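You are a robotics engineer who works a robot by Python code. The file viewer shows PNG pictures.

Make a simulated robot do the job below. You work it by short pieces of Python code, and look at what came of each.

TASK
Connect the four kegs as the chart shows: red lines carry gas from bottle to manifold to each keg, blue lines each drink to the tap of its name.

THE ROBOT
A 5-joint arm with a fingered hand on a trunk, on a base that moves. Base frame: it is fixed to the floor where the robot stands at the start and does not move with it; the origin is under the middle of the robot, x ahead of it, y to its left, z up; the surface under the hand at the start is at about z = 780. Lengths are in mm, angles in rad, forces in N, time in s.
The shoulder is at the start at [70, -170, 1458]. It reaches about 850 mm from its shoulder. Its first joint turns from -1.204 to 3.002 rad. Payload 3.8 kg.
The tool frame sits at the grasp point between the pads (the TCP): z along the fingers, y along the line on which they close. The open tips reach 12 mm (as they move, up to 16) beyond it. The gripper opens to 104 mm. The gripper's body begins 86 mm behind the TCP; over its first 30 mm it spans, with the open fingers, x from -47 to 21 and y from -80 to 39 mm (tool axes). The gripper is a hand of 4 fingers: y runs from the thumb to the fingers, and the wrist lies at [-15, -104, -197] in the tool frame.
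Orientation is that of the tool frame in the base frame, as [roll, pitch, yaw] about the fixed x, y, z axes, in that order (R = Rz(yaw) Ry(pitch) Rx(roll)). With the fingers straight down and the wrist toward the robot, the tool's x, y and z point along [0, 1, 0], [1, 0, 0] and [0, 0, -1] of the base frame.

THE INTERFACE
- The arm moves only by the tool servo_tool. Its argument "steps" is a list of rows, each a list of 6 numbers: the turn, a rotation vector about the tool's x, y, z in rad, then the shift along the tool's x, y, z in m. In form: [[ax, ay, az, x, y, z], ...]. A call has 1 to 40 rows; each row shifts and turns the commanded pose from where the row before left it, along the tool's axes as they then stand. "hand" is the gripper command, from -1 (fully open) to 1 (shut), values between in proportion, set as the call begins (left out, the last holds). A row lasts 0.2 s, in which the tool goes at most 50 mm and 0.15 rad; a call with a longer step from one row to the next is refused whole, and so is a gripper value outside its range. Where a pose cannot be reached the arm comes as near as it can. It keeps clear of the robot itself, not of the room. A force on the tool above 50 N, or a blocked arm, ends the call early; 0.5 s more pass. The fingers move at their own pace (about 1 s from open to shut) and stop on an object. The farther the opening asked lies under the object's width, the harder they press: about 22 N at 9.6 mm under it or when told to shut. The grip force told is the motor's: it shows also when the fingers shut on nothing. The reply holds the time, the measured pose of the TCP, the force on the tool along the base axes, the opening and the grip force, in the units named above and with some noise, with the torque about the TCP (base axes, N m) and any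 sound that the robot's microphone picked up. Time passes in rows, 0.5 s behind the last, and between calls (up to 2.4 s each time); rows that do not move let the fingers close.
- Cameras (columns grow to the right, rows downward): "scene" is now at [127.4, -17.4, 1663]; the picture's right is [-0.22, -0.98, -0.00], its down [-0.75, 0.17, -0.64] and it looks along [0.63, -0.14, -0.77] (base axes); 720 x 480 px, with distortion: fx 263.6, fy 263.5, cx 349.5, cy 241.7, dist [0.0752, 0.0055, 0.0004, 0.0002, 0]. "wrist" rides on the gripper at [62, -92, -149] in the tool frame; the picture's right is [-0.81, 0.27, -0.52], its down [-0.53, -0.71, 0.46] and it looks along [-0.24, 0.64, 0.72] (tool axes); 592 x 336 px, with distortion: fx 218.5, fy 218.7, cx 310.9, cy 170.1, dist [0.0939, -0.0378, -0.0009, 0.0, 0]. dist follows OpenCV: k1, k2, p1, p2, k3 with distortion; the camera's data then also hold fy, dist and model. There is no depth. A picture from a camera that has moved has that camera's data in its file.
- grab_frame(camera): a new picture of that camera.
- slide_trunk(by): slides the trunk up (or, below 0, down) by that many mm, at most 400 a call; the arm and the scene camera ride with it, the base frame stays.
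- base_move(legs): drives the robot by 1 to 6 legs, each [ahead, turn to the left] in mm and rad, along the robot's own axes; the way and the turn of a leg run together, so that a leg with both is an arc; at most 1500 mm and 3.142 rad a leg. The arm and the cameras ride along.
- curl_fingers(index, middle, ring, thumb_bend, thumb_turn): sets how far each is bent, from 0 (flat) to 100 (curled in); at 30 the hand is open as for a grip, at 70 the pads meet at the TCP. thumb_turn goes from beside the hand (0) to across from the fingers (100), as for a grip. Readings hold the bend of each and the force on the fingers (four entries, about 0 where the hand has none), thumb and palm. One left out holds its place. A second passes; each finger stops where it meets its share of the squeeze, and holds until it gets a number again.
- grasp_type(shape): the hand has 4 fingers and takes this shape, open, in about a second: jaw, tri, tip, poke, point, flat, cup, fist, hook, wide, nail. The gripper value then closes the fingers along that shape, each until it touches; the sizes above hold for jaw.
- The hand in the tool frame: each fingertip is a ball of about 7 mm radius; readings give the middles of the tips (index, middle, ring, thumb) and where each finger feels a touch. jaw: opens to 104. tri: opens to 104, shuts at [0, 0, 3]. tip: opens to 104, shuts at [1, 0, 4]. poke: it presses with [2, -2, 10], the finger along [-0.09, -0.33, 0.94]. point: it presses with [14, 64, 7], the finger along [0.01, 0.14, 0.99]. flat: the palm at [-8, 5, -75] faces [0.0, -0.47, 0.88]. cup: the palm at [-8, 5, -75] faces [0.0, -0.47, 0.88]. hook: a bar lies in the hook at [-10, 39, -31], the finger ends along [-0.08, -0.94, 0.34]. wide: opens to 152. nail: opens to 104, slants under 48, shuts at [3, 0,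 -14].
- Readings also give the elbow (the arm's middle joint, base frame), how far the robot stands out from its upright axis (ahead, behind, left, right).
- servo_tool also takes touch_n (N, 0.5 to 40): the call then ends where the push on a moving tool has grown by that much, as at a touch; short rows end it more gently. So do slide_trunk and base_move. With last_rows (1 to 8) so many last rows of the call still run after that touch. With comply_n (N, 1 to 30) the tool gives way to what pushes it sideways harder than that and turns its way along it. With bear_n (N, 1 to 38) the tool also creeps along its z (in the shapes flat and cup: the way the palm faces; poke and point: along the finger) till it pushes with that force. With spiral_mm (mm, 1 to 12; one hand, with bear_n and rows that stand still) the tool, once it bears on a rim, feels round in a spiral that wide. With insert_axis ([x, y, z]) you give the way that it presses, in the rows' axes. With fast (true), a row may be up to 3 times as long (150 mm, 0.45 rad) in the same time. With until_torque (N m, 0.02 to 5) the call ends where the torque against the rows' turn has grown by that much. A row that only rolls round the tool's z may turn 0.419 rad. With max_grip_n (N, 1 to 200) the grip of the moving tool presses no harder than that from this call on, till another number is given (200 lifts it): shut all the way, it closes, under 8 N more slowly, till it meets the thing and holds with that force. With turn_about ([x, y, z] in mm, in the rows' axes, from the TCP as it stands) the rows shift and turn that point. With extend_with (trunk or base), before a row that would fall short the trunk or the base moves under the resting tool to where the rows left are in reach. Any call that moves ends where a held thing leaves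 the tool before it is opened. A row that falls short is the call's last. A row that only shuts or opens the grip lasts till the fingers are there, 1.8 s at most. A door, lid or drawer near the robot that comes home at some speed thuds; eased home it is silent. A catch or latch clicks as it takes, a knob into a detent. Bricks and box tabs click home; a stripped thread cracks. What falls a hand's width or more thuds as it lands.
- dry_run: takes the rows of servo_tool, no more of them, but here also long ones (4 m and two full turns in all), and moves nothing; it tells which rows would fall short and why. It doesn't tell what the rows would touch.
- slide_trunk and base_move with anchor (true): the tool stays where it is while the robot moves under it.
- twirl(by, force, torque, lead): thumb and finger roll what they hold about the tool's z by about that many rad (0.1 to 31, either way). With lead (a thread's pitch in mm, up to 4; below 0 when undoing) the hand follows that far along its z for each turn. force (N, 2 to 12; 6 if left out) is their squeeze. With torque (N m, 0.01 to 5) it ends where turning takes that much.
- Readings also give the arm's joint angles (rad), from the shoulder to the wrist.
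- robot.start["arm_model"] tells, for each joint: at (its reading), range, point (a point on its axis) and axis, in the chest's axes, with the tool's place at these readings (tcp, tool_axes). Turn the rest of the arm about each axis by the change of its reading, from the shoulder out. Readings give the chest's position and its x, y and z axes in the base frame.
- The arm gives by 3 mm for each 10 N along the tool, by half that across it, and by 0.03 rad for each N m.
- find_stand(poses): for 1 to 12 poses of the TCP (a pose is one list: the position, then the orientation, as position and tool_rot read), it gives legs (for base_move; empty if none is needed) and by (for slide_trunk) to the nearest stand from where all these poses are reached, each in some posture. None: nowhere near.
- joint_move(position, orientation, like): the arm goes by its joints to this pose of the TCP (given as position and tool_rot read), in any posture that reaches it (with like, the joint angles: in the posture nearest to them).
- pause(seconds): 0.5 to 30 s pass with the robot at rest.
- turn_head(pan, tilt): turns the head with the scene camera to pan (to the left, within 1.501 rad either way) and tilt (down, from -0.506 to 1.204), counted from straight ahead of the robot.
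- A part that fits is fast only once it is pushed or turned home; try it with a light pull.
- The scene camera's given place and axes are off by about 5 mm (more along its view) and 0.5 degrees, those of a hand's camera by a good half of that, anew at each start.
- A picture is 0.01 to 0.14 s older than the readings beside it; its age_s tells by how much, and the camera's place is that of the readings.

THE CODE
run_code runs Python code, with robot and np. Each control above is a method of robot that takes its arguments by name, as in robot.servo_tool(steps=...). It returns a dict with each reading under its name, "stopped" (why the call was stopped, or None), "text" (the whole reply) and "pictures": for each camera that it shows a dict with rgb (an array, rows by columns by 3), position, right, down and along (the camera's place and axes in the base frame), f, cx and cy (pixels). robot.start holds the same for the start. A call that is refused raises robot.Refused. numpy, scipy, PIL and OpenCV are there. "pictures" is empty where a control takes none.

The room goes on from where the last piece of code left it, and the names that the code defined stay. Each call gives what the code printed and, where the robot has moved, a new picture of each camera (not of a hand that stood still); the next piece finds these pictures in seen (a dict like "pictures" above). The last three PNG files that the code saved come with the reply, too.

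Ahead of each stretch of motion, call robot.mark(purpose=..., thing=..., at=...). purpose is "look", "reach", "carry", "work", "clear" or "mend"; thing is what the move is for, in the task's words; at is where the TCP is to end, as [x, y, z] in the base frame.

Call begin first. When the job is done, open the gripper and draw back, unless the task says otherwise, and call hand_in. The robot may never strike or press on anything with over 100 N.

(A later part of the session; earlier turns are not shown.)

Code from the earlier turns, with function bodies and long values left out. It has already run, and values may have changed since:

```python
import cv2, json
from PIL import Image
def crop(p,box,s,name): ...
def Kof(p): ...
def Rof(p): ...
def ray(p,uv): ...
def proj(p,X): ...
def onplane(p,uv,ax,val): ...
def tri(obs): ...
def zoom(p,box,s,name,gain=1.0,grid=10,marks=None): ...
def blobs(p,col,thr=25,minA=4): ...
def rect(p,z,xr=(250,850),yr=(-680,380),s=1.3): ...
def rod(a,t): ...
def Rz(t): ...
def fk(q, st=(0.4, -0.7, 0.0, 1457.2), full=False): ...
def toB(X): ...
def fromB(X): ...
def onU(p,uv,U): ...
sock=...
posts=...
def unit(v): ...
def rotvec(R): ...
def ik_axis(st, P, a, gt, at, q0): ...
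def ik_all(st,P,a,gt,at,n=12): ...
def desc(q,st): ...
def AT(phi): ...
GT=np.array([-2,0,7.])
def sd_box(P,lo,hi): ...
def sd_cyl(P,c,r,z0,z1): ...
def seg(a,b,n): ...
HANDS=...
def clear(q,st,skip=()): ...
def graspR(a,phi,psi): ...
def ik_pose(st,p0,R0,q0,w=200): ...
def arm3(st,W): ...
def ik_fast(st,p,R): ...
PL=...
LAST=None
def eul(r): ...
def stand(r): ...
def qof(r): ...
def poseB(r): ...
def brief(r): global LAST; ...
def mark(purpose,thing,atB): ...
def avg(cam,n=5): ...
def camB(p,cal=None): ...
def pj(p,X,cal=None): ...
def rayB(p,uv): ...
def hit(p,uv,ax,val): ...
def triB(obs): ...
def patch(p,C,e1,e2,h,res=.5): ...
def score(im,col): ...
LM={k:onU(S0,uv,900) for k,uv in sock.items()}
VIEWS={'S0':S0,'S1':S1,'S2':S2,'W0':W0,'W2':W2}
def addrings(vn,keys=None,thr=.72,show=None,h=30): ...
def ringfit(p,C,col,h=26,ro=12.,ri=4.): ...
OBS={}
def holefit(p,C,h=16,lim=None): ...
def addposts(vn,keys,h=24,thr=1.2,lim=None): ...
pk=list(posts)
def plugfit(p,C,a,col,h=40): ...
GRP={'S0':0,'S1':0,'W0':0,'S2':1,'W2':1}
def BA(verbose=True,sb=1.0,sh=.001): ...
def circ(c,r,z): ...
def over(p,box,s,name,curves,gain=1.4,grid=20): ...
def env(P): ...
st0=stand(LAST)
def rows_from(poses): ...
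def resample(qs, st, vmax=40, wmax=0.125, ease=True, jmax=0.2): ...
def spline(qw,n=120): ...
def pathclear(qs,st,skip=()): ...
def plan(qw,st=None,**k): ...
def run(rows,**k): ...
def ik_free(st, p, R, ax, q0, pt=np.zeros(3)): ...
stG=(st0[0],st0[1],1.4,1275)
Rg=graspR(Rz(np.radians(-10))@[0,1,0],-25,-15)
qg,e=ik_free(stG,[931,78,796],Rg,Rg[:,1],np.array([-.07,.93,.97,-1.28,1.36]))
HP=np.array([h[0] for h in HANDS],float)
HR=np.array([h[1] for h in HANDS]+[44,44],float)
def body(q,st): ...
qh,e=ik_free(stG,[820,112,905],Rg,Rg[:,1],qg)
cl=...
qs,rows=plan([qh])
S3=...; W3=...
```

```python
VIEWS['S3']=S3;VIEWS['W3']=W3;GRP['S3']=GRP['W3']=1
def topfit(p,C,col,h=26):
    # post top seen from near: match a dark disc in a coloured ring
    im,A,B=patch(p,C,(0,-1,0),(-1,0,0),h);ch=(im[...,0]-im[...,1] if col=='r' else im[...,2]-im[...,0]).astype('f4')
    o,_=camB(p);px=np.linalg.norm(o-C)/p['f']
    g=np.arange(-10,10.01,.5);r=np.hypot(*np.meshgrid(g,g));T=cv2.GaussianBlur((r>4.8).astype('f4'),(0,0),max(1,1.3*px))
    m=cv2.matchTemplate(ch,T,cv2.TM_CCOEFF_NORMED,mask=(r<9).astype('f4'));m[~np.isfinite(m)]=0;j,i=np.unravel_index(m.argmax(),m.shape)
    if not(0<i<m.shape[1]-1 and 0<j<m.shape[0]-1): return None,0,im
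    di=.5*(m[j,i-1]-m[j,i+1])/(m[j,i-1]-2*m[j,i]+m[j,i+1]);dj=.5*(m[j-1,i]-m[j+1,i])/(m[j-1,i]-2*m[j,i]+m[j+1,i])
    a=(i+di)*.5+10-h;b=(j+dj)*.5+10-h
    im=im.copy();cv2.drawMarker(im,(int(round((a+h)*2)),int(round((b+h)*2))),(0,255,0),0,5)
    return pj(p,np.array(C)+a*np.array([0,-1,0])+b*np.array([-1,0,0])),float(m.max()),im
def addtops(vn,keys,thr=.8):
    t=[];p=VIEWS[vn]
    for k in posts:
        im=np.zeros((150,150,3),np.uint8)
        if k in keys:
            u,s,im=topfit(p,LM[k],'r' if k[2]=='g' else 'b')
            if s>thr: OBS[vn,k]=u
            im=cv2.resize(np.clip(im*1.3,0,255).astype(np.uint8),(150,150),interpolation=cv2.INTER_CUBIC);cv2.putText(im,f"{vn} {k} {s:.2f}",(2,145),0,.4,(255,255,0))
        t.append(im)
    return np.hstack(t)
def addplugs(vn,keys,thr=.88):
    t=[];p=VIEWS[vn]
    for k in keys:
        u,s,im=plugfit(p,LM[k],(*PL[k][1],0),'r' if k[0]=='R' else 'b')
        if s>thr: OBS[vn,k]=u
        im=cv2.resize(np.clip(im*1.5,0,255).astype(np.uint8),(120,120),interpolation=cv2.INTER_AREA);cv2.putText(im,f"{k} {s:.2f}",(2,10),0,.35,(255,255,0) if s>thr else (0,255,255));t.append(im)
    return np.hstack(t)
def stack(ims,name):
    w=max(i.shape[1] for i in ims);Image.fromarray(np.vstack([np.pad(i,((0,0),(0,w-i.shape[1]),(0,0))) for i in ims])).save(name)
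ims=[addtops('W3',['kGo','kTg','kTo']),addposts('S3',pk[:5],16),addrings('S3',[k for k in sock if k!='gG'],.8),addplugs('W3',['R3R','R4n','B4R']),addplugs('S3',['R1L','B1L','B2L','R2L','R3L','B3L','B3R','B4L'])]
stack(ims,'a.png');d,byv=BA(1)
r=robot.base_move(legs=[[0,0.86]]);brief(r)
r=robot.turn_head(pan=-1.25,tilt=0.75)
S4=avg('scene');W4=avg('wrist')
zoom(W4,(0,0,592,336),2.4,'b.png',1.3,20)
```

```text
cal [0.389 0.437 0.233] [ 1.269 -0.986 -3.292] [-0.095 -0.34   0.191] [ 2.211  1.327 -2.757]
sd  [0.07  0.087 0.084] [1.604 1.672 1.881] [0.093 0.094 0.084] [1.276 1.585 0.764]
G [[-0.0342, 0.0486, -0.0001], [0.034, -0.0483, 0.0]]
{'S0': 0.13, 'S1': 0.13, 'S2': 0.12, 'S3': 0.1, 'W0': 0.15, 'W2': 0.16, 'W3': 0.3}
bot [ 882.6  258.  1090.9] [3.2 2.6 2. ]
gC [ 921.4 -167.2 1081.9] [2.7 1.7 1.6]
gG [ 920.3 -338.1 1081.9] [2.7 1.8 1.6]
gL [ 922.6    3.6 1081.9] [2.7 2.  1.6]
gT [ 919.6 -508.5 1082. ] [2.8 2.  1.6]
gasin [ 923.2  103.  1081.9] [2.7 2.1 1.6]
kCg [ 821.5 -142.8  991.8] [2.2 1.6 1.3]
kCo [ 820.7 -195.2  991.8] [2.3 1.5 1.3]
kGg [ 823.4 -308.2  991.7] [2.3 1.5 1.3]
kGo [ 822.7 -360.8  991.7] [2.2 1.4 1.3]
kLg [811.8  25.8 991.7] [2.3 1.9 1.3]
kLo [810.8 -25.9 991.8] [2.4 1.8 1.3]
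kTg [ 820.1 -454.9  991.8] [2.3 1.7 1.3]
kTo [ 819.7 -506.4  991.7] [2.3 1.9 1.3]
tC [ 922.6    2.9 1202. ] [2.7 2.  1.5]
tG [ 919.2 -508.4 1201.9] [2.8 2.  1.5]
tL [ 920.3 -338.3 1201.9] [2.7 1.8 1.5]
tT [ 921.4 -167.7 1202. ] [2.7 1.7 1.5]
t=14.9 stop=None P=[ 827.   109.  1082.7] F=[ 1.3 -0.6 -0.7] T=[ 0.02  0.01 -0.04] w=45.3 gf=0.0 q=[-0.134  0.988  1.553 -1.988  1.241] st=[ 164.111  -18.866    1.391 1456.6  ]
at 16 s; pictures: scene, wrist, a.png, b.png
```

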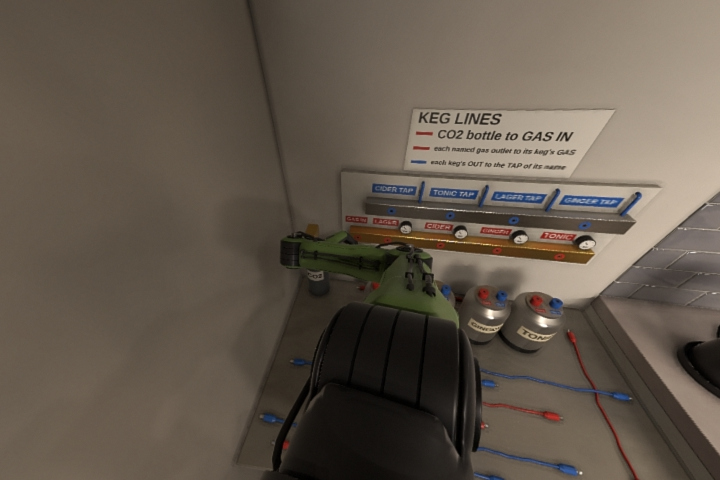

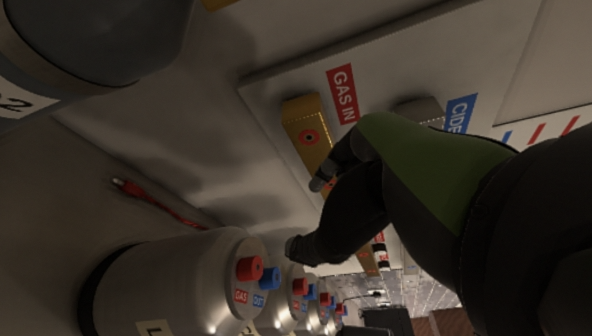

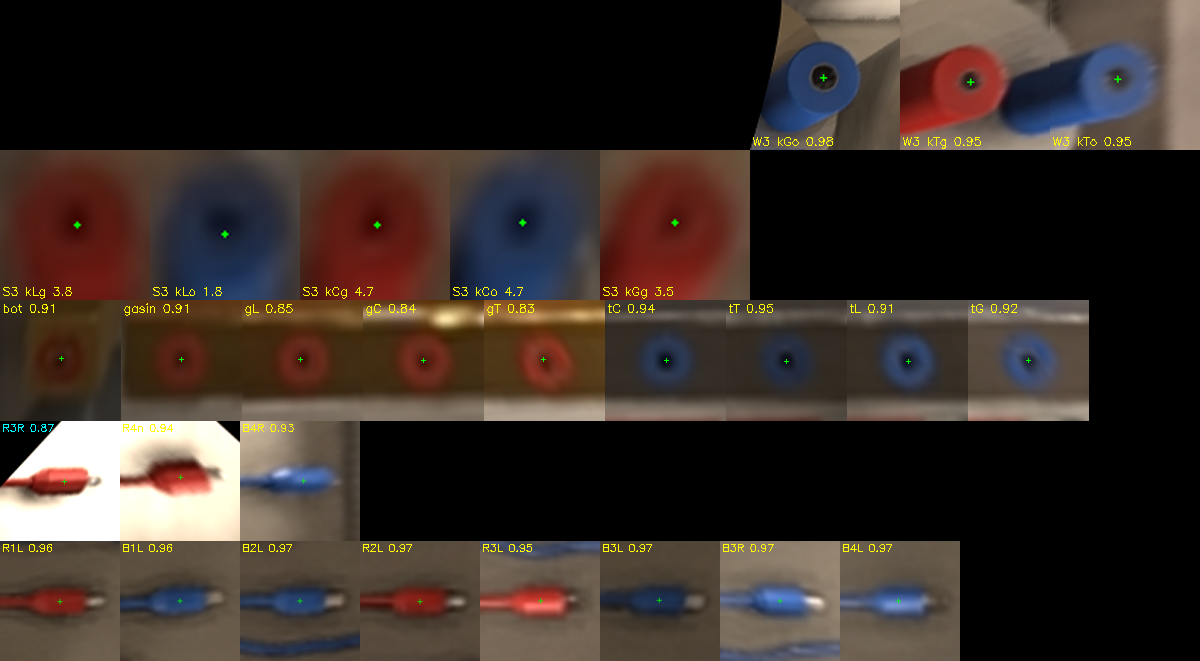

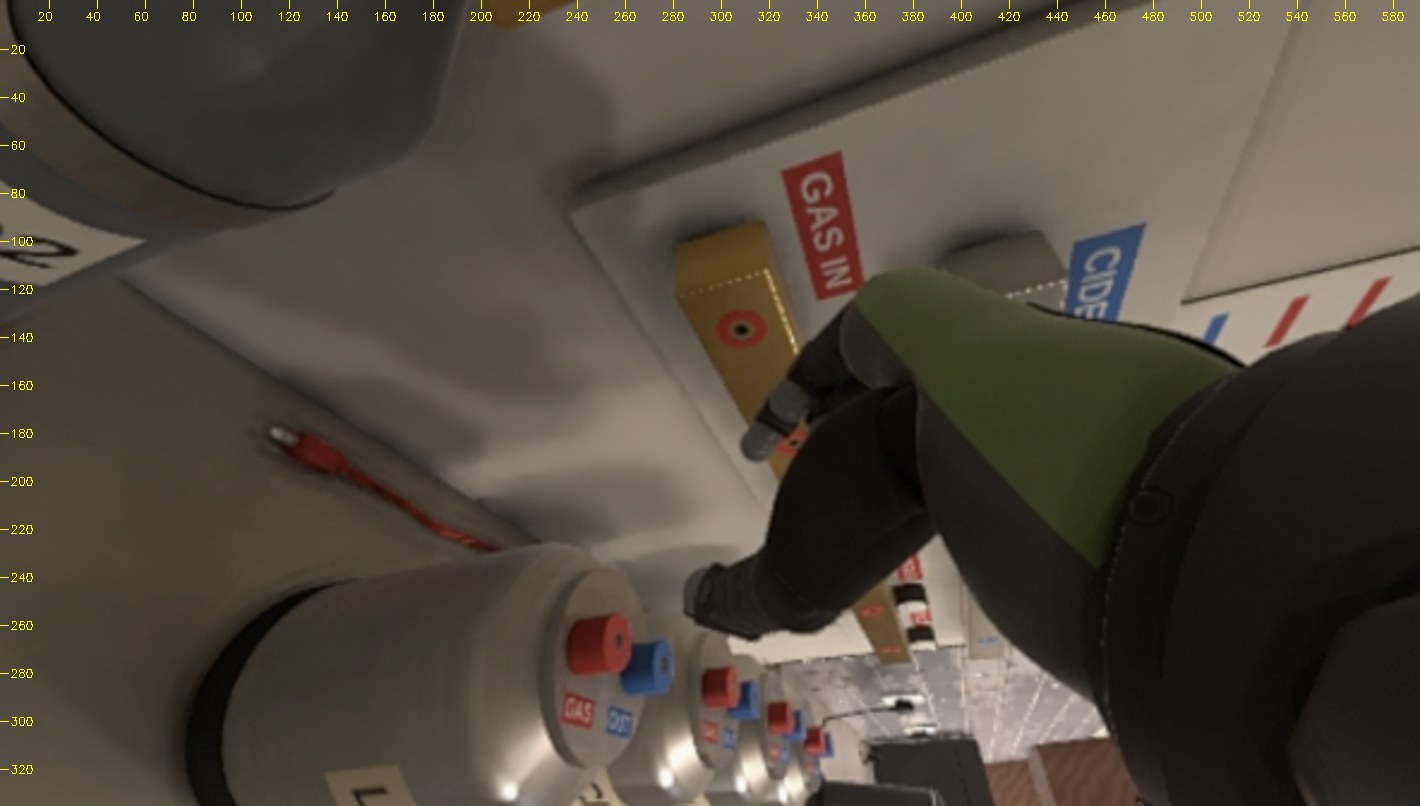

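```python
VIEWS['S4']=S4;VIEWS['W4']=W4;GRP['S4']=GRP['W4']=2
st=stand(LAST);print([clear(qof(LAST),(*st[:3],z)) for z in(1400,1340,1275)])
mark('reach','red line behind the kegs',poseB(LAST)[0]-[0,0,180])
r=robot.slide_trunk(by=-180);brief(r)
S5=avg('scene');W5=avg('wrist');VIEWS['S5']=S5;VIEWS['W5']=W5;GRP['S5']=GRP['W5']=2
ims=[addtops('W4',['kLg','kLo']),addposts('S4',pk[4:],16),addrings('W4',['gasin'],.8),addrings('S4',['gC','gG','gT','tC','tT','tL','tG'],.8),addrings('S5',None,.8),addrings('W5',['gasin','gL'],.8),addposts('S5',pk[4:],16),addplugs('S4',['B4R','R3R','B2R','R4f','B3L','B1L']),addplugs('S5',['B4R','R3R','B2R','R4f','B3L'])]
stack(ims,'a.png');zoom(W5,(0,0,592,336),2.4,'b.png',1.3,20)
```

```text
[(55, 'lwall', 23), (54, 'kegL', 20), (25, 'kegL', 20)]
t=19.1 stop=None P=[825.8 108.5 902. ] F=[-0.1 -0.   0.4] T=[-0.01 -0.03  0.03] w=45.3 gf=0.1 q=[-0.134  0.986  1.552 -1.988  1.241] st=[ 164.504  -17.203    1.391 1278.3  ]
at 19 s; pictures: scene, wrist, a.png, b.png
```

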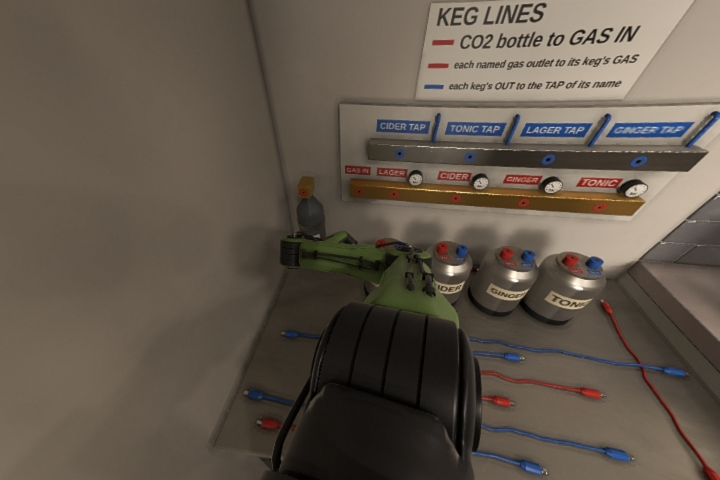

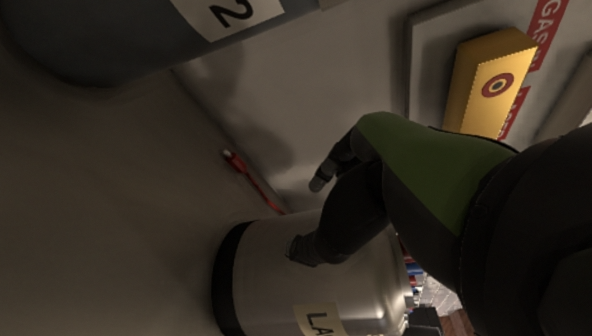

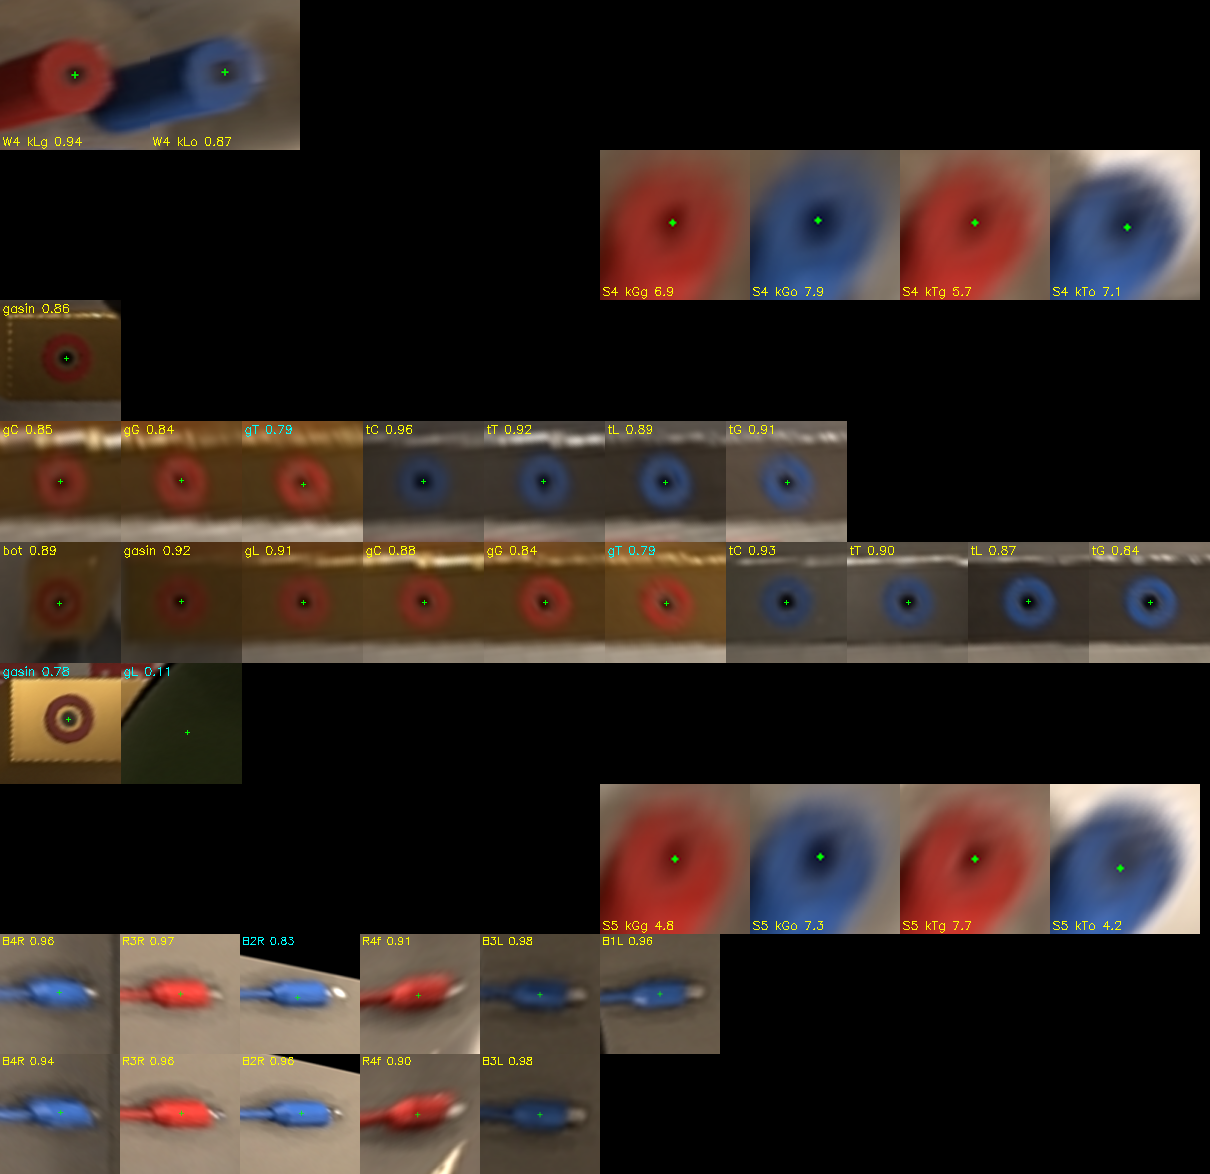

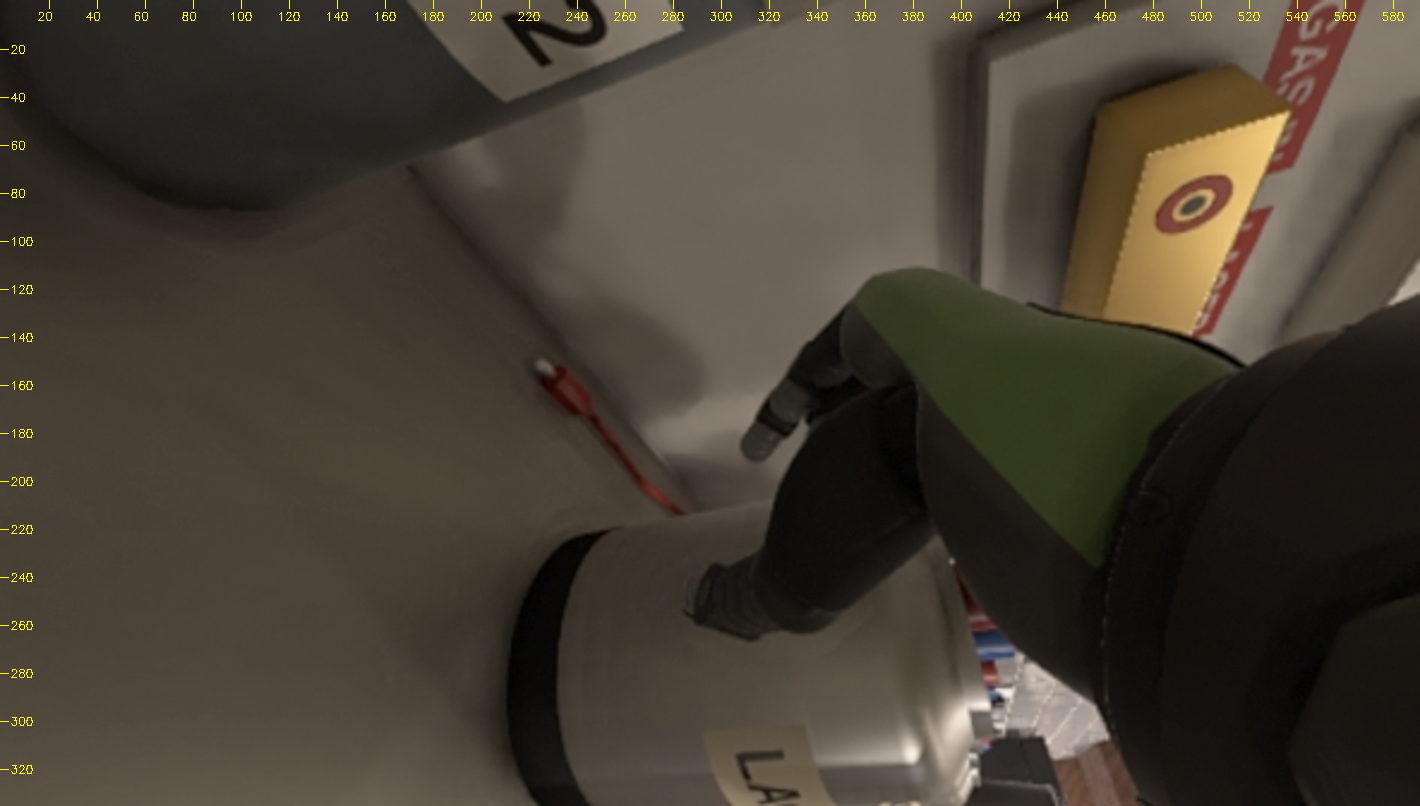

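```python
addrings('W5',['gasin'],.7);addrings('S4',['gT'],.7);addrings('S5',['gT'],.7)
for k in[('S4','kTo'),('S5','kTo'),('S3','kLo'),('W3','R4n'),('S0','kTo'),('S2','kTo')]: OBS.pop(k,None)
d,byv=BA(2)
for v in('W3','W4','W5'): print(v,byv[v],d[v].round(2).tolist())
print('tip',triB([(W4,(112.5,178.5)),(W5,(223,150.3)),(S3,(331,278.5))]))
print('body',triB([(W4,(131,188.5)),(W5,(236,162.5))]))
for p,uv in[(W5,(172,71)),(W5,(215,121)),(W5,(285,208)),(W4,(52,116)),(W4,(140,172)),(W4,(220,223))]: print(hit(p,uv,2,780).round(1),hit(p,uv,2,777).round(1))
a=zoom(W4,(95,160,175,220),9,None,1.6,10);b=zoom(W5,(200,135,280,195),9,None,1.6,10);Image.fromarray(np.hstack([a,b])).save('a.png')
```

```text
cal [0.402 0.435 0.22 ] [ 1.746 -1.156 -3.72 ] [-0.141 -0.314  0.16 ] [ 2.706  0.515 -3.749]
sd  [0.062 0.077 0.06 ] [1.187 1.216 1.217] [0.07  0.084 0.064] [1.026 1.178 0.64 ]
G [[-0.1047, -0.0786, -0.0001], [-0.1116, -0.106, -0.0], [0.2177, 0.1853, -0.0002]]
{'S0': 0.13, 'S1': 0.14, 'S2': 0.12, 'S3': 0.1, 'S4': 0.1, 'S5': 0.1, 'W0': 0.15, 'W2': 0.17, 'W3': 0.26, 'W4': 0.13, 'W5': 0.1}
B1L [456.1 294.5 790.7] [1.3 1.5 1.7]
B2L [474.3 124.1 790.3] [1.2 1.2 1.7]
B2R [ 470.5 -469.2  790.5] [1.2 1.5 1.7]
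B3L [613.  255.4 790.5] [1.5 1.5 1.7]
B3R [ 635.8 -336.9  790.4] [1.6 1.5 1.7]
B4L [676.  -97.8 790.3] [1.5 1.1 1.7]
B4R [ 668.9 -691.7  790.2] [1.4 1.8 1.5]
R1L [406.5 239.8 790.4] [1.2 1.3 1.6]
R1R [ 405.  -133.   790.3] [1.2 1.1 1.7]
R2L [527.3  93.8 790.2] [1.3 1.2 1.7]
R3L [ 587.9 -110.2  790.4] [1.5 1.2 1.7]
R3R [ 580.  -482.8  790.4] [1.4 1.5 1.7]
R4f [ 837.8 -648.   790.5] [2.  1.9 1.7]
R4n [ 466.7 -611.3  790.4] [1.6 1.8 1.7]
bot [ 881.3  257.2 1092.4] [2.4 1.6 1.8]
gC [ 919.8 -167.3 1083.8] [1.4 1.  1.2]
gG [ 918.8 -337.8 1083.9] [1.5 1.  1.2]
gL [ 920.9    3.1 1083.8] [1.3 1.2 1.2]
gT [ 917.8 -507.6 1083.9] [1.6 1.1 1.2]
gasin [ 921.5  102.1 1083.8] [1.3 1.3 1.2]
kCg [ 821.9 -143.5  992. ] [1.4 1.  1.1]
kCo [ 821.2 -196.   992.1] [1.4 1.  1.1]
kGg [ 824.  -308.7  992. ] [1.4 1.  1.1]
kGo [ 823.4 -360.8  992. ] [1.4 1.  1.1]
kLg [812.2  25.6 992. ] [1.3 1.2 1.1]
kLo [812.  -26.3 992. ] [1.3 1.2 1.1]
kTg [ 820.8 -455.5  992. ] [1.4 1.1 1.1]
kTo [ 820.2 -506.7  992. ] [1.5 1.5 1.1]
tC [ 920.9    2.5 1203.6] [1.3 1.2 1.2]
tG [ 917.6 -507.7 1203.6] [1.6 1.1 1.2]
tL [ 918.7 -337.8 1203.6] [1.5 1.  1.2]
tT [ 919.7 -167.6 1203.6] [1.4 1.1 1.2]
W3 ['B4R', 'kGo', 'kTg', 'kTo'] [[-0.29, 0.62], [0.0, 0.01], [0.18, -0.19], [-0.0, 0.0]]
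W4 ['gasin', 'kLg', 'kLo'] [[-0.23, 0.14], [0.14, -0.05], [0.09, -0.02]]
W5 ['gasin'] [[0.05, -0.14]]
tip (array([939.968, 101.432, 786.189]), [[0.1, 0.7], [0.0, -0.9], [0.4, 0.7]])
body (array([939.763,  74.154, 787.136]), [[0.1, 0.4], [-0.1, -0.4]])
[977.  191.2 780. ] [981.1 190.  777. ]
[975.6 121.6 780. ] [979.7 119.2 777. ]
[ 960.9 -108.7  780. ] [ 964.7 -115.1  777. ]
[977.2 191.5 780. ] [979.2 190.9 777. ]
[976.6  71.3 780. ] [978.6  69.7 777. ]
[ 973.7 -137.4  780. ] [ 975.7 -140.8  777. ]
at 19 s; pictures: a.png
```

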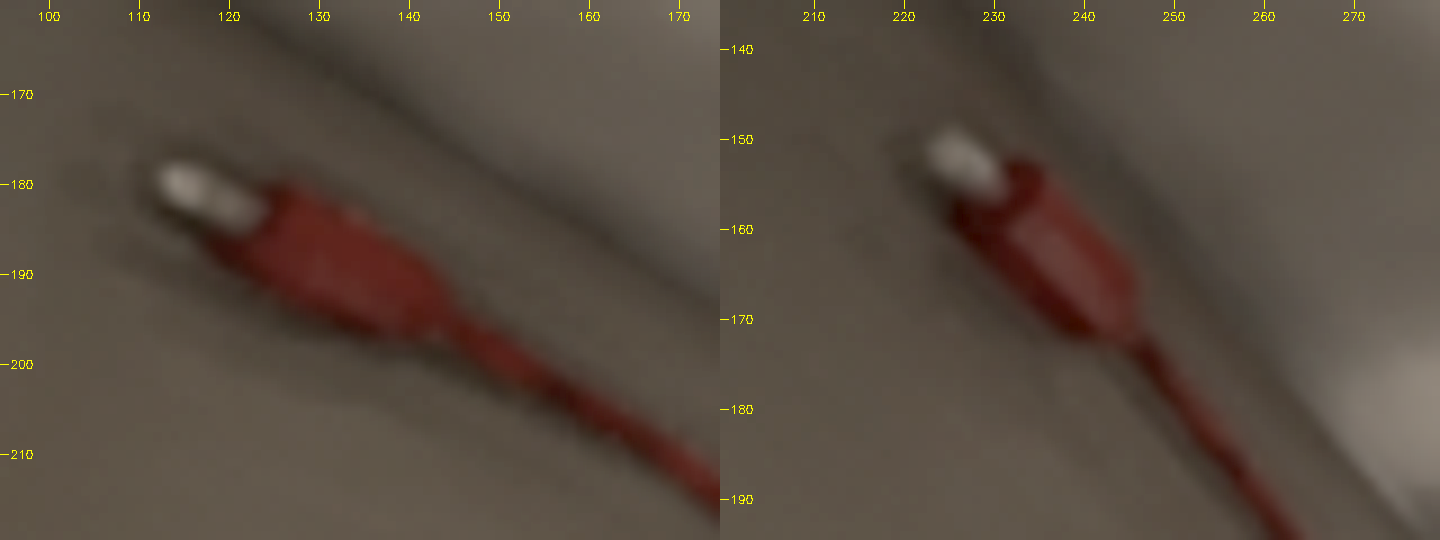

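```python
UW=976.
def camT(p):
    o,R=camB(p);P,Rt=p['pose'];return Rt.T@(o-P),Rt.T@R
W5['pose']=poseB(LAST);W3['pose']=None
oT,RT=camT(W5);print(oT,RT.T)
def toolhit(p,uv,ax,val):
    o,d=rayB(p,uv);P,R=p['pose'];o=R.T@(o-P);d=R.T@d;return o+d*(val-o[ax])/d[ax]
P,R=W5['pose']
for uv in[(315,185),(322,171),(330,165),(345,147),(358,128)]: print(uv,toolhit(W5,uv,0,2).round(1))
ft=np.array(LAST['fingertips']);print(ft)
cs=[P+R@f for f in ft]+[P+np.array([[3,y,z] for z in np.linspace(10,-80,10)])@R.T for y in(40,50,60)]
over(W5,(260,90,420,280),5,'a.png',cs,2.0)
```

```text
[  59.687  -94.196 -152.614] [[-0.814  0.276 -0.512]
 [-0.529 -0.716  0.456]
 [-0.24   0.642  0.728]]
(315, 185) [ 2.  24.1 -4.4]
(322, 171) [ 2.  38.4 -9.5]
(330, 165) [  2.   37.4 -22.8]
(345, 147) [  2.   46.6 -41.3]
(358, 128) [  2.   59.9 -54.7]
[[  0.8  29.7   4.3]
 [ -9.   -4.  -46.7]
 [-25.   -7.1 -54.7]
 [  0.2 -32.1   3.6]]
at 19 s; pictures: a.png
```

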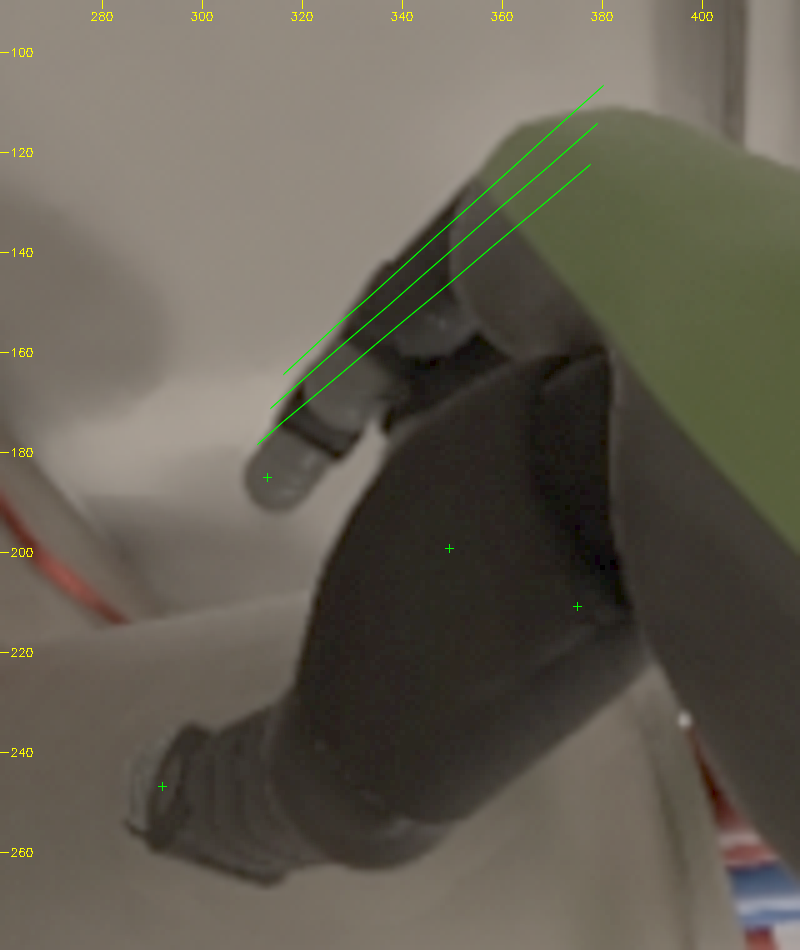

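```python
st=stand(LAST)
Rg=graspR(Rz(np.radians(-8))@[0,1,0],-25,-11)
qg,e=ik_free(st,[931,76,796],Rg,Rg[:,1],qg);print(e,desc(qg,st),clear(qg,st,('table','wall')))
qp,e=ik_free(st,[928,78,824],Rg,Rg[:,1],qg);print(e,desc(qp,st),clear(qp,st,('table',)))
qm,e=ik_free(st,[885,104,870],Rg,Rg[:,1],qg);print(e,desc(qm,st),clear(qm,st))
qs,rows=plan([qm,qp],vmax=25,wmax=.08);print(len(rows),[clear(q,st) for q in qs])
if pathclear(qs,st)[0]>-2:
    mark('reach','red line behind the kegs',[928,78,824])
    r=run(rows)
    W=avg('wrist');W['pose']=poseB(r);P,R=W['pose'];print(R.T)
    over(W,(200,110,420,300),5,'a.png',[np.array([940,74,789.]),np.array([940,101.5,789.]),np.array([[976,v,780.] for v in range(200,-50,-10)])],1.6)
```

```text
2.280502950571785e-13 q[ 0.01  0.92  0.9  -1.27  1.21] y[ 0.97 -0.14  0.19] z[ 0.1  -0.5  -0.86] wr[807. 177. 952.] el[ 614.    4. 1072.] cam[840. 217. 877.] (27, 'bottle', 23)
1.0461494122470714e-12 q[ 0.02  0.94  0.96 -1.4   1.15] y[ 0.97 -0.14  0.19] z[ 0.08 -0.57 -0.82] wr[807. 192. 974.] el[ 620.    4. 1080.] cam[840. 225. 895.] (7, 'wall', 18)
2.339201710784331e-13 q[-0.01  0.96  1.23 -1.71  1.11] y[ 0.97 -0.14  0.19] z[ 0.06 -0.64 -0.77] wr[ 768.  232. 1011.] el[ 623.   -2. 1084.] cam[800. 258. 929.] (44, 'bottle', 12)
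7 [(27, 'kegL', 20), (32, 'kegL', 20), (41, 'kegL', 20), (45, 'bottle', 12), (36, 'wall', 18), (21, 'wall', 18), (11, 'wall', 18), (7, 'wall', 18)]
t=20.9 stop=None P=[927.   78.2 822.9] F=[-0.2  0.7  0. ] T=[-0.01  0.01  0.01] w=45.3 gf=0.0 q=[ 0.017  0.941  0.963 -1.398  1.154] st=[ 164.702  -17.177    1.391 1278.3  ]
    ["joints allow a turn about the tool's z of: [0.0, 0.0]"]
[[ 0.222  0.813 -0.539]
 [ 0.972 -0.139  0.191]
 [ 0.08  -0.566 -0.821]]
at 21 s; pictures: scene, wrist, a.png
```

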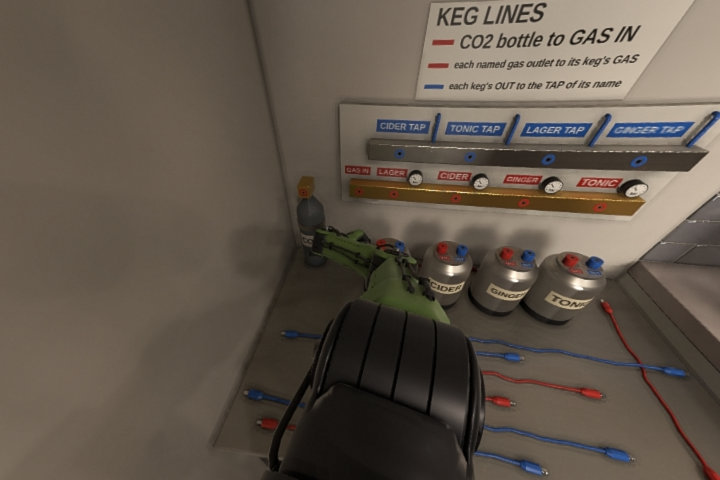

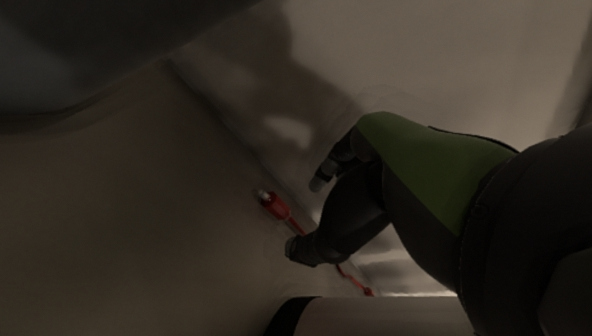

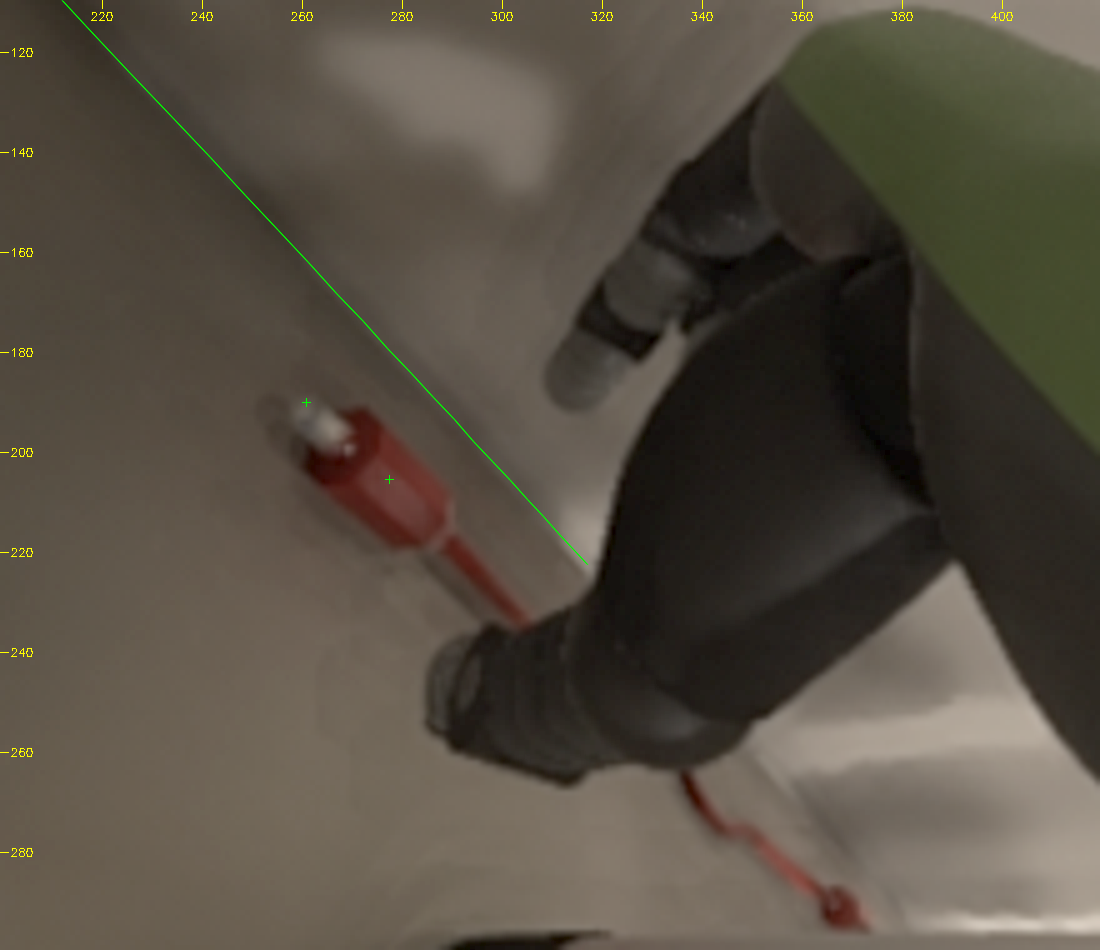

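```python
def line_q(targets,pt,at,step=8,st=None,q=None):
    # targets: list of (point, axis) in bench frame for tool point pt and tool axis at; corrected for the model's offset
    st=st or stand(LAST);q=qof(LAST) if q is None else q
    pm,Rm=poseB(LAST);pf,Rf=fk(qof(LAST),st);off=(pf+Rf@pt)-(pm+Rm@pt)
    p0,R0=fk(q,st);P0=p0+R0@pt;A0=R0@at;qs=[q];worst=0
    for P1,A1 in targets:
        P1=np.array(P1,float)+off;A1=A0 if A1 is None else unit(A1)
        n=max(1,int(np.ceil(max(np.linalg.norm(P1-P0)/step,np.arccos(np.clip(A0@A1,-1,1))/.06))))
        for t in np.arange(1,n+1)/n:
            q,e=ik_axis(st,P0+(P1-P0)*t,unit(A0+(A1-A0)*t),pt,at,q);qs.append(q);worst=max(worst,e)
        P0,A0=P1,A1
    if worst>.5: print('IK error',worst)
    return np.array(qs)
def rows_q(qs,st=None): st=st or stand(LAST);return rows_from([fk(q,st) for q in qs])
EY=np.array([0,1.,0]);Z3=np.zeros(3);STILL=[0.]*6
qs=line_q([((932,76,803),None)],Z3,EY,5);qs=np.vstack([qs,line_q([((932,76,791),None)],Z3,EY,2,q=qs[-1])[1:]])
mark('reach','red line behind the kegs',[932,76,796])
r=run(rows_q(qs),touch_n=2.5);P,R=poseB(r);print([(P+R@f).round(1) for f in np.array(r['fingertips'])],r['finger forces']);print(r['text'][-400:])
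```

```text
t=22.8 stop=stopped in row 7: the force on the tool changed by as much as was asked; the commanded pose now lies on the row's line, as far along as the tool got P=[932.   74.9 803.5] F=[-1.9 -0.  -0.8] T=[-0.05 -0.02  0.03] w=45.6 gf=0.1 q=[ 0.014  0.925  0.906 -1.293  1.197] st=[ 164.491  -17.103    1.391 1278.3  ]
    ['touch: [[5.7, 48.2, -35.7], -, -, -]', "joints allow a turn about the tool's z of: [0.0, 0.0]", "stopped in row 7: the force on the tool changed by as much as was asked; the commanded pose now lies on the row's line, as far along as the tool got"]
[array([961.5,  69.3, 805.2]), array([921.7,  91.9, 846.8]), array([914.4,  83. , 860.9]), array([901.2,  77.5, 794.1])] [2.2, 0.0, 0.1, 0.0, 0.0, 0.0]
 up): [-731.0, 209.0]
robot x, y, heading: [160.4, -35.7, 1.257]
stands out: [380.0, 272.0, 309.0, 786.0]
chest position: [161.0, -37.8, 1278.3]
chest axes: [[0.3022, 0.9532, 0.0], [-0.9532, 0.3022, 0.0], [0.0, 0.0, 1.0]]
head pan, tilt: [-1.25, 0.75]
stopped in row 7: the force on the tool changed by as much as was asked; the commanded pose now lies on the row's line, as far along as the tool got
at 23 s; pictures: scene, wrist
```

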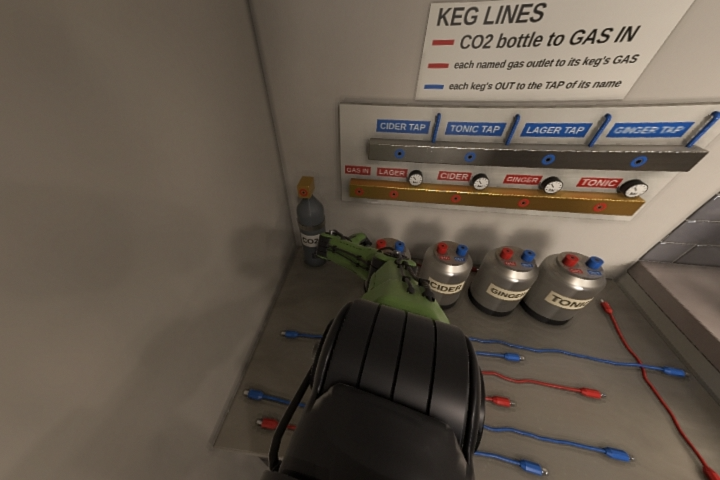

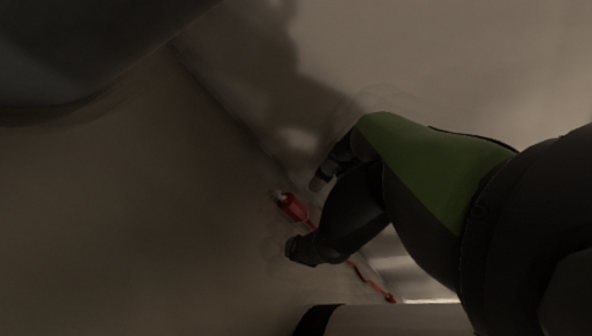

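```python
qs=line_q([((928.5,76,801),None),((928.5,76,790),None)],Z3,EY,2)
r=run(rows_q(qs),touch_n=2.5);P,R=poseB(r);print([(P+R@f).round(1) for f in np.array(r['fingertips'])],r['finger forces'])
```

```text
t=24.7 stop=stopped in row 7: the force on the tool changed by as much as was asked; the commanded pose now lies on the row's line, as far along as the tool got P=[930.4  78.4 798. ] F=[-0.3  0.9  1.5] T=[-0.02  0.06 -0.01] w=46.8 gf=0.1 q=[ 0.017  0.916  0.899 -1.279  1.204] st=[ 164.193  -17.141    1.391 1278.3  ]
    ['touch: [-, -, -, [1.8, -36.2, 11.8]]', "joints allow a turn about the tool's z of: [0.0, 0.0]", "stopped in row 7: the force on the tool changed by as much as was asked; the commanded pose now lies on the row's line, as far along as the tool got"]
[array([961. ,  72.6, 800.3]), array([920. ,  94.8, 841.6]), array([912.9,  85.6, 855.5]), array([899.3,  80.1, 790.2])] [0.1, 0.0, 0.0, 0.0, 2.6, 0.1]
at 25 s; pictures: scene, wrist
```

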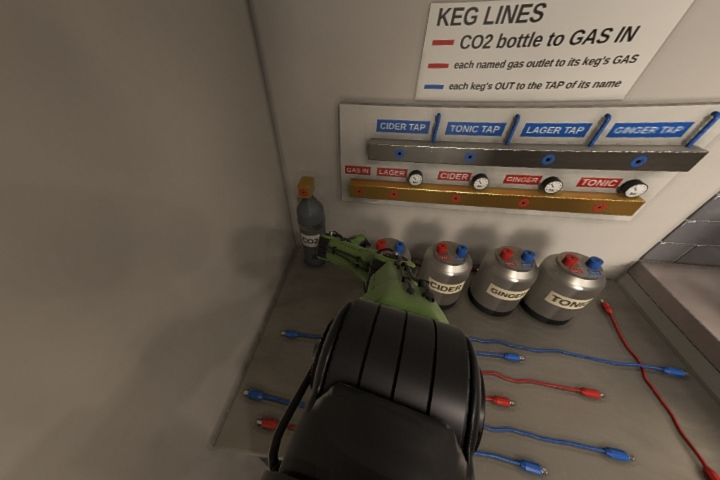

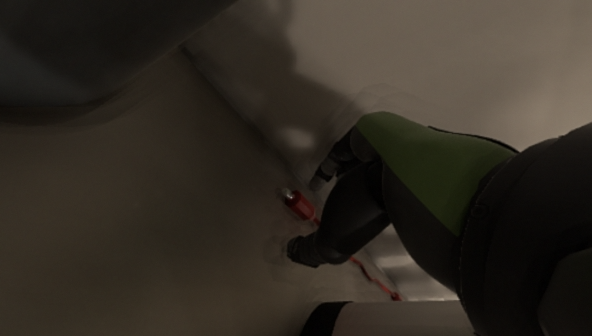

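```python
def fing(r): print('   tips',r['fingertips'],'forces',r['finger forces'],'bend',r['bend'])
P,R=poseB(LAST)
qs=line_q([(P+[2.5,0,-3],None)],Z3,EY,1.3)
r=run([STILL]+rows_q(qs)+[STILL]*3,hand=1,max_grip_n=14);fing(r)
W=avg('wrist');W['pose']=poseB(r);zoom(W,(240,140,380,280),6,'a.png',1.9)
```

```text
t=28.2 stop=None P=[932.4  77.  796.8] F=[-1.9 -0.3  5.5] T=[-0.01 -0.01  0.01] w=10.2 gf=10.8 q=[ 0.016  0.916  0.892 -1.264  1.216] st=[ 163.75   -18.408    1.391 1277.4  ]
    ['mean force: [-1.56, -0.44, 4.54]', 'touch: [[1.8, 8.6, 6.0], -, -, [1.5, -3.9, 4.6]]', "joints allow a turn about the tool's z of: [0.0, 0.0]"]
   tips [[1.0, 13.5, 4.5], [-9.2, -3.6, -55.7], [-25.4, -5.1, -61.8], [-1.2, -8.7, 1.9]] forces [8.3, 0.0, 0.0, 0.0, 9.2, 0.0] bend [65.0, 98.0, 100.0, 68.0, 100.0]
at 28 s; pictures: scene, wrist, a.png
```

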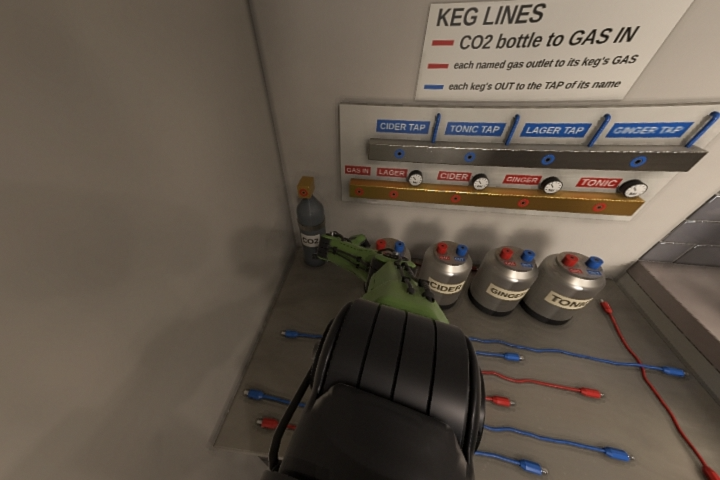

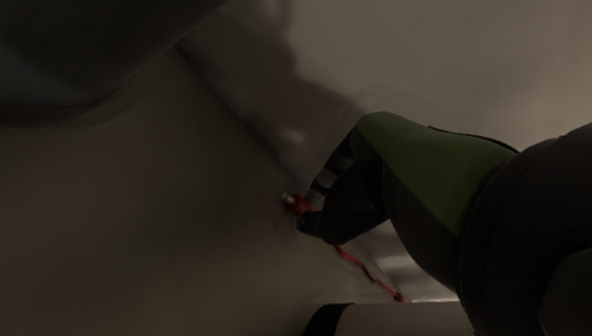

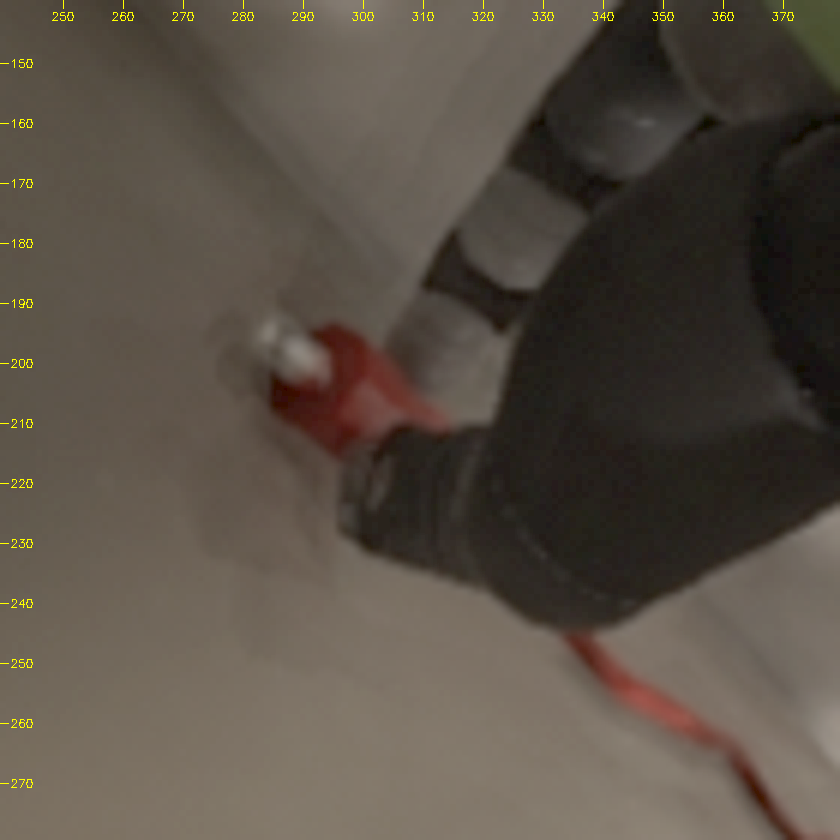

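```python
st=stand(LAST);GT=np.array([-2,0,5.])
for c in[(720,170),(690,150),(740,140),(700,200)]:
    for yaw in(40,50,60,70):
        a=Rz(np.radians(yaw))@[0,1,0];R=graspR(a,18,0)
        q,e=ik_axis(st,np.array([*c,788.]),R[:,1],GT,EY,qof(LAST));p,R2=fk(q,st)
        print(c,yaw,'phi',round(np.degrees(np.arcsin(R2[:,2]@a))),round(e,1),desc(q,st),clear(q,st,('table',)))
```

```text
(720, 170) 40 phi -25 0.0 q[-0.52  0.91  1.89 -1.29  1.05] y[ 0.77  0.64 -0.  ] z[ 0.28 -0.33 -0.9 ] wr[592. 161. 976.] el[ 593. -104. 1082.] cam[570. 206. 899.] (109, 'kegL', 20)
(720, 170) 50 phi -24 0.0 q[-0.64  1.    1.91 -1.11  1.07] y[ 0.64  0.77 -0.  ] z[ 0.32 -0.27 -0.91] wr[598. 136. 978.] el[ 610. -114. 1113.] cam[567. 178. 902.] (112, 'kegL', 20)
(720, 170) 60 phi -19 1.6 q[-0.82  1.21  1.89 -0.82  1.26] y[ 0.5   0.87 -0.01] z[ 0.27 -0.17 -0.95] wr[623. 108. 984.] el[ 643. -104. 1174.] cam[579. 147. 914.] (100, 'kegL', 10)
(720, 170) 70 phi -20 10.0 q[-0.85  1.25  1.87 -0.7   1.16] y[ 0.35  0.93 -0.04] z[ 0.31 -0.16 -0.94] wr[633. 104. 984.] el[ 648.  -99. 1184.] cam[584. 133. 912.] (93, 'kegL', 10)
(690, 150) 40 phi -21 0.0 q[-0.67  0.97  2.   -1.25  1.24] y[0.77 0.64 0.  ] z[ 0.23 -0.27 -0.93] wr[572. 129. 982.] el[ 602. -124. 1110.] cam[546. 179. 909.] (101, 'kegL', 20)
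(690, 150) 50 phi -16 2.7 q[-0.84  1.16  2.   -0.99  1.39] y[ 0.65  0.76 -0.01] z[ 0.21 -0.19 -0.96] wr[590. 102. 987.] el[ 635. -116. 1165.] cam[552. 150. 919.] (103, 'kegL', 20)
(690, 150) 60 phi -19 11.0 q[-0.87  1.2   1.98 -0.9   1.27] y[ 0.51  0.86 -0.05] z[ 0.25 -0.2  -0.95] wr[597. 100. 988.] el[ 641. -111. 1175.] cam[552. 137. 917.] (112, 'kegL', 20)
(690, 150) 70 phi -20 19.5 q[-0.89  1.23  1.96 -0.79  1.16] y[ 0.36  0.93 -0.08] z[ 0.29 -0.2  -0.94] wr[606.  97. 987.] el[ 645. -106. 1183.] cam[556. 123. 914.] (111, 'kegL', 10)
(740, 140) 40 phi -29 0.0 q[-0.61  0.99  1.87 -1.25  1.13] y[ 0.77  0.64 -0.  ] z[ 0.31 -0.37 -0.88] wr[605. 138. 972.] el[ 607. -113. 1107.] cam[586. 180. 893.] (76, 'kegL', 20)
(740, 140) 50 phi -21 0.1 q[-0.86  1.22  1.88 -0.94  1.4 ] y[ 0.64  0.77 -0.  ] z[ 0.28 -0.23 -0.93] wr[626. 100. 981.] el[ 645. -104. 1179.] cam[592. 144. 908.] (75, 'kegL', 20)
(740, 140) 60 phi -24 11.1 q[-0.88  1.26  1.87 -0.85  1.28] y[ 0.51  0.86 -0.05] z[ 0.32 -0.24 -0.92] wr[633.  98. 982.] el[ 649.  -99. 1188.] cam[593. 132. 907.] (79, 'kegL', 12)
(740, 140) 70 phi -24 22.0 q[-0.9   1.28  1.83 -0.72  1.17] y[ 0.37  0.92 -0.09] z[ 0.35 -0.23 -0.91] wr[643.  95. 981.] el[ 652.  -95. 1193.] cam[598. 119. 905.] (76, 'kegL', 10)
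(700, 200) 40 phi -22 0.0 q[-0.43  0.83  1.9  -1.31  0.99] y[ 0.77  0.64 -0.  ] z[ 0.24 -0.29 -0.93] wr[579. 182. 981.] el[ 578.  -93. 1058.] cam[554. 230. 907.] (89, 'lwall', 16)
(700, 200) 50 phi -23 0.0 q[-0.51  0.89  1.92 -1.17  0.94] y[0.64 0.77 0.  ] z[ 0.3  -0.25 -0.92] wr[582. 163. 979.] el[ 588. -105. 1077.] cam[550. 206. 905.] (90, 'lwall', 16)
(700, 200) 60 phi -23 0.0 q[-0.6   0.97  1.93 -1.01  0.91] y[ 0.5   0.87 -0.  ] z[ 0.34 -0.2  -0.92] wr[589. 143. 979.] el[ 603. -114. 1102.] cam[551. 180. 904.] (92, 'lwall', 16)
(700, 200) 70 phi -21 0.0 q[-0.72  1.09  1.92 -0.8   0.95] y[ 0.34  0.94 -0.  ] z[ 0.34 -0.13 -0.93] wr[606. 123. 981.] el[ 624. -114. 1139.] cam[560. 153. 908.] (95, 'lwall', 18)
at 28 s; pictures: none, as the robot has not moved
```

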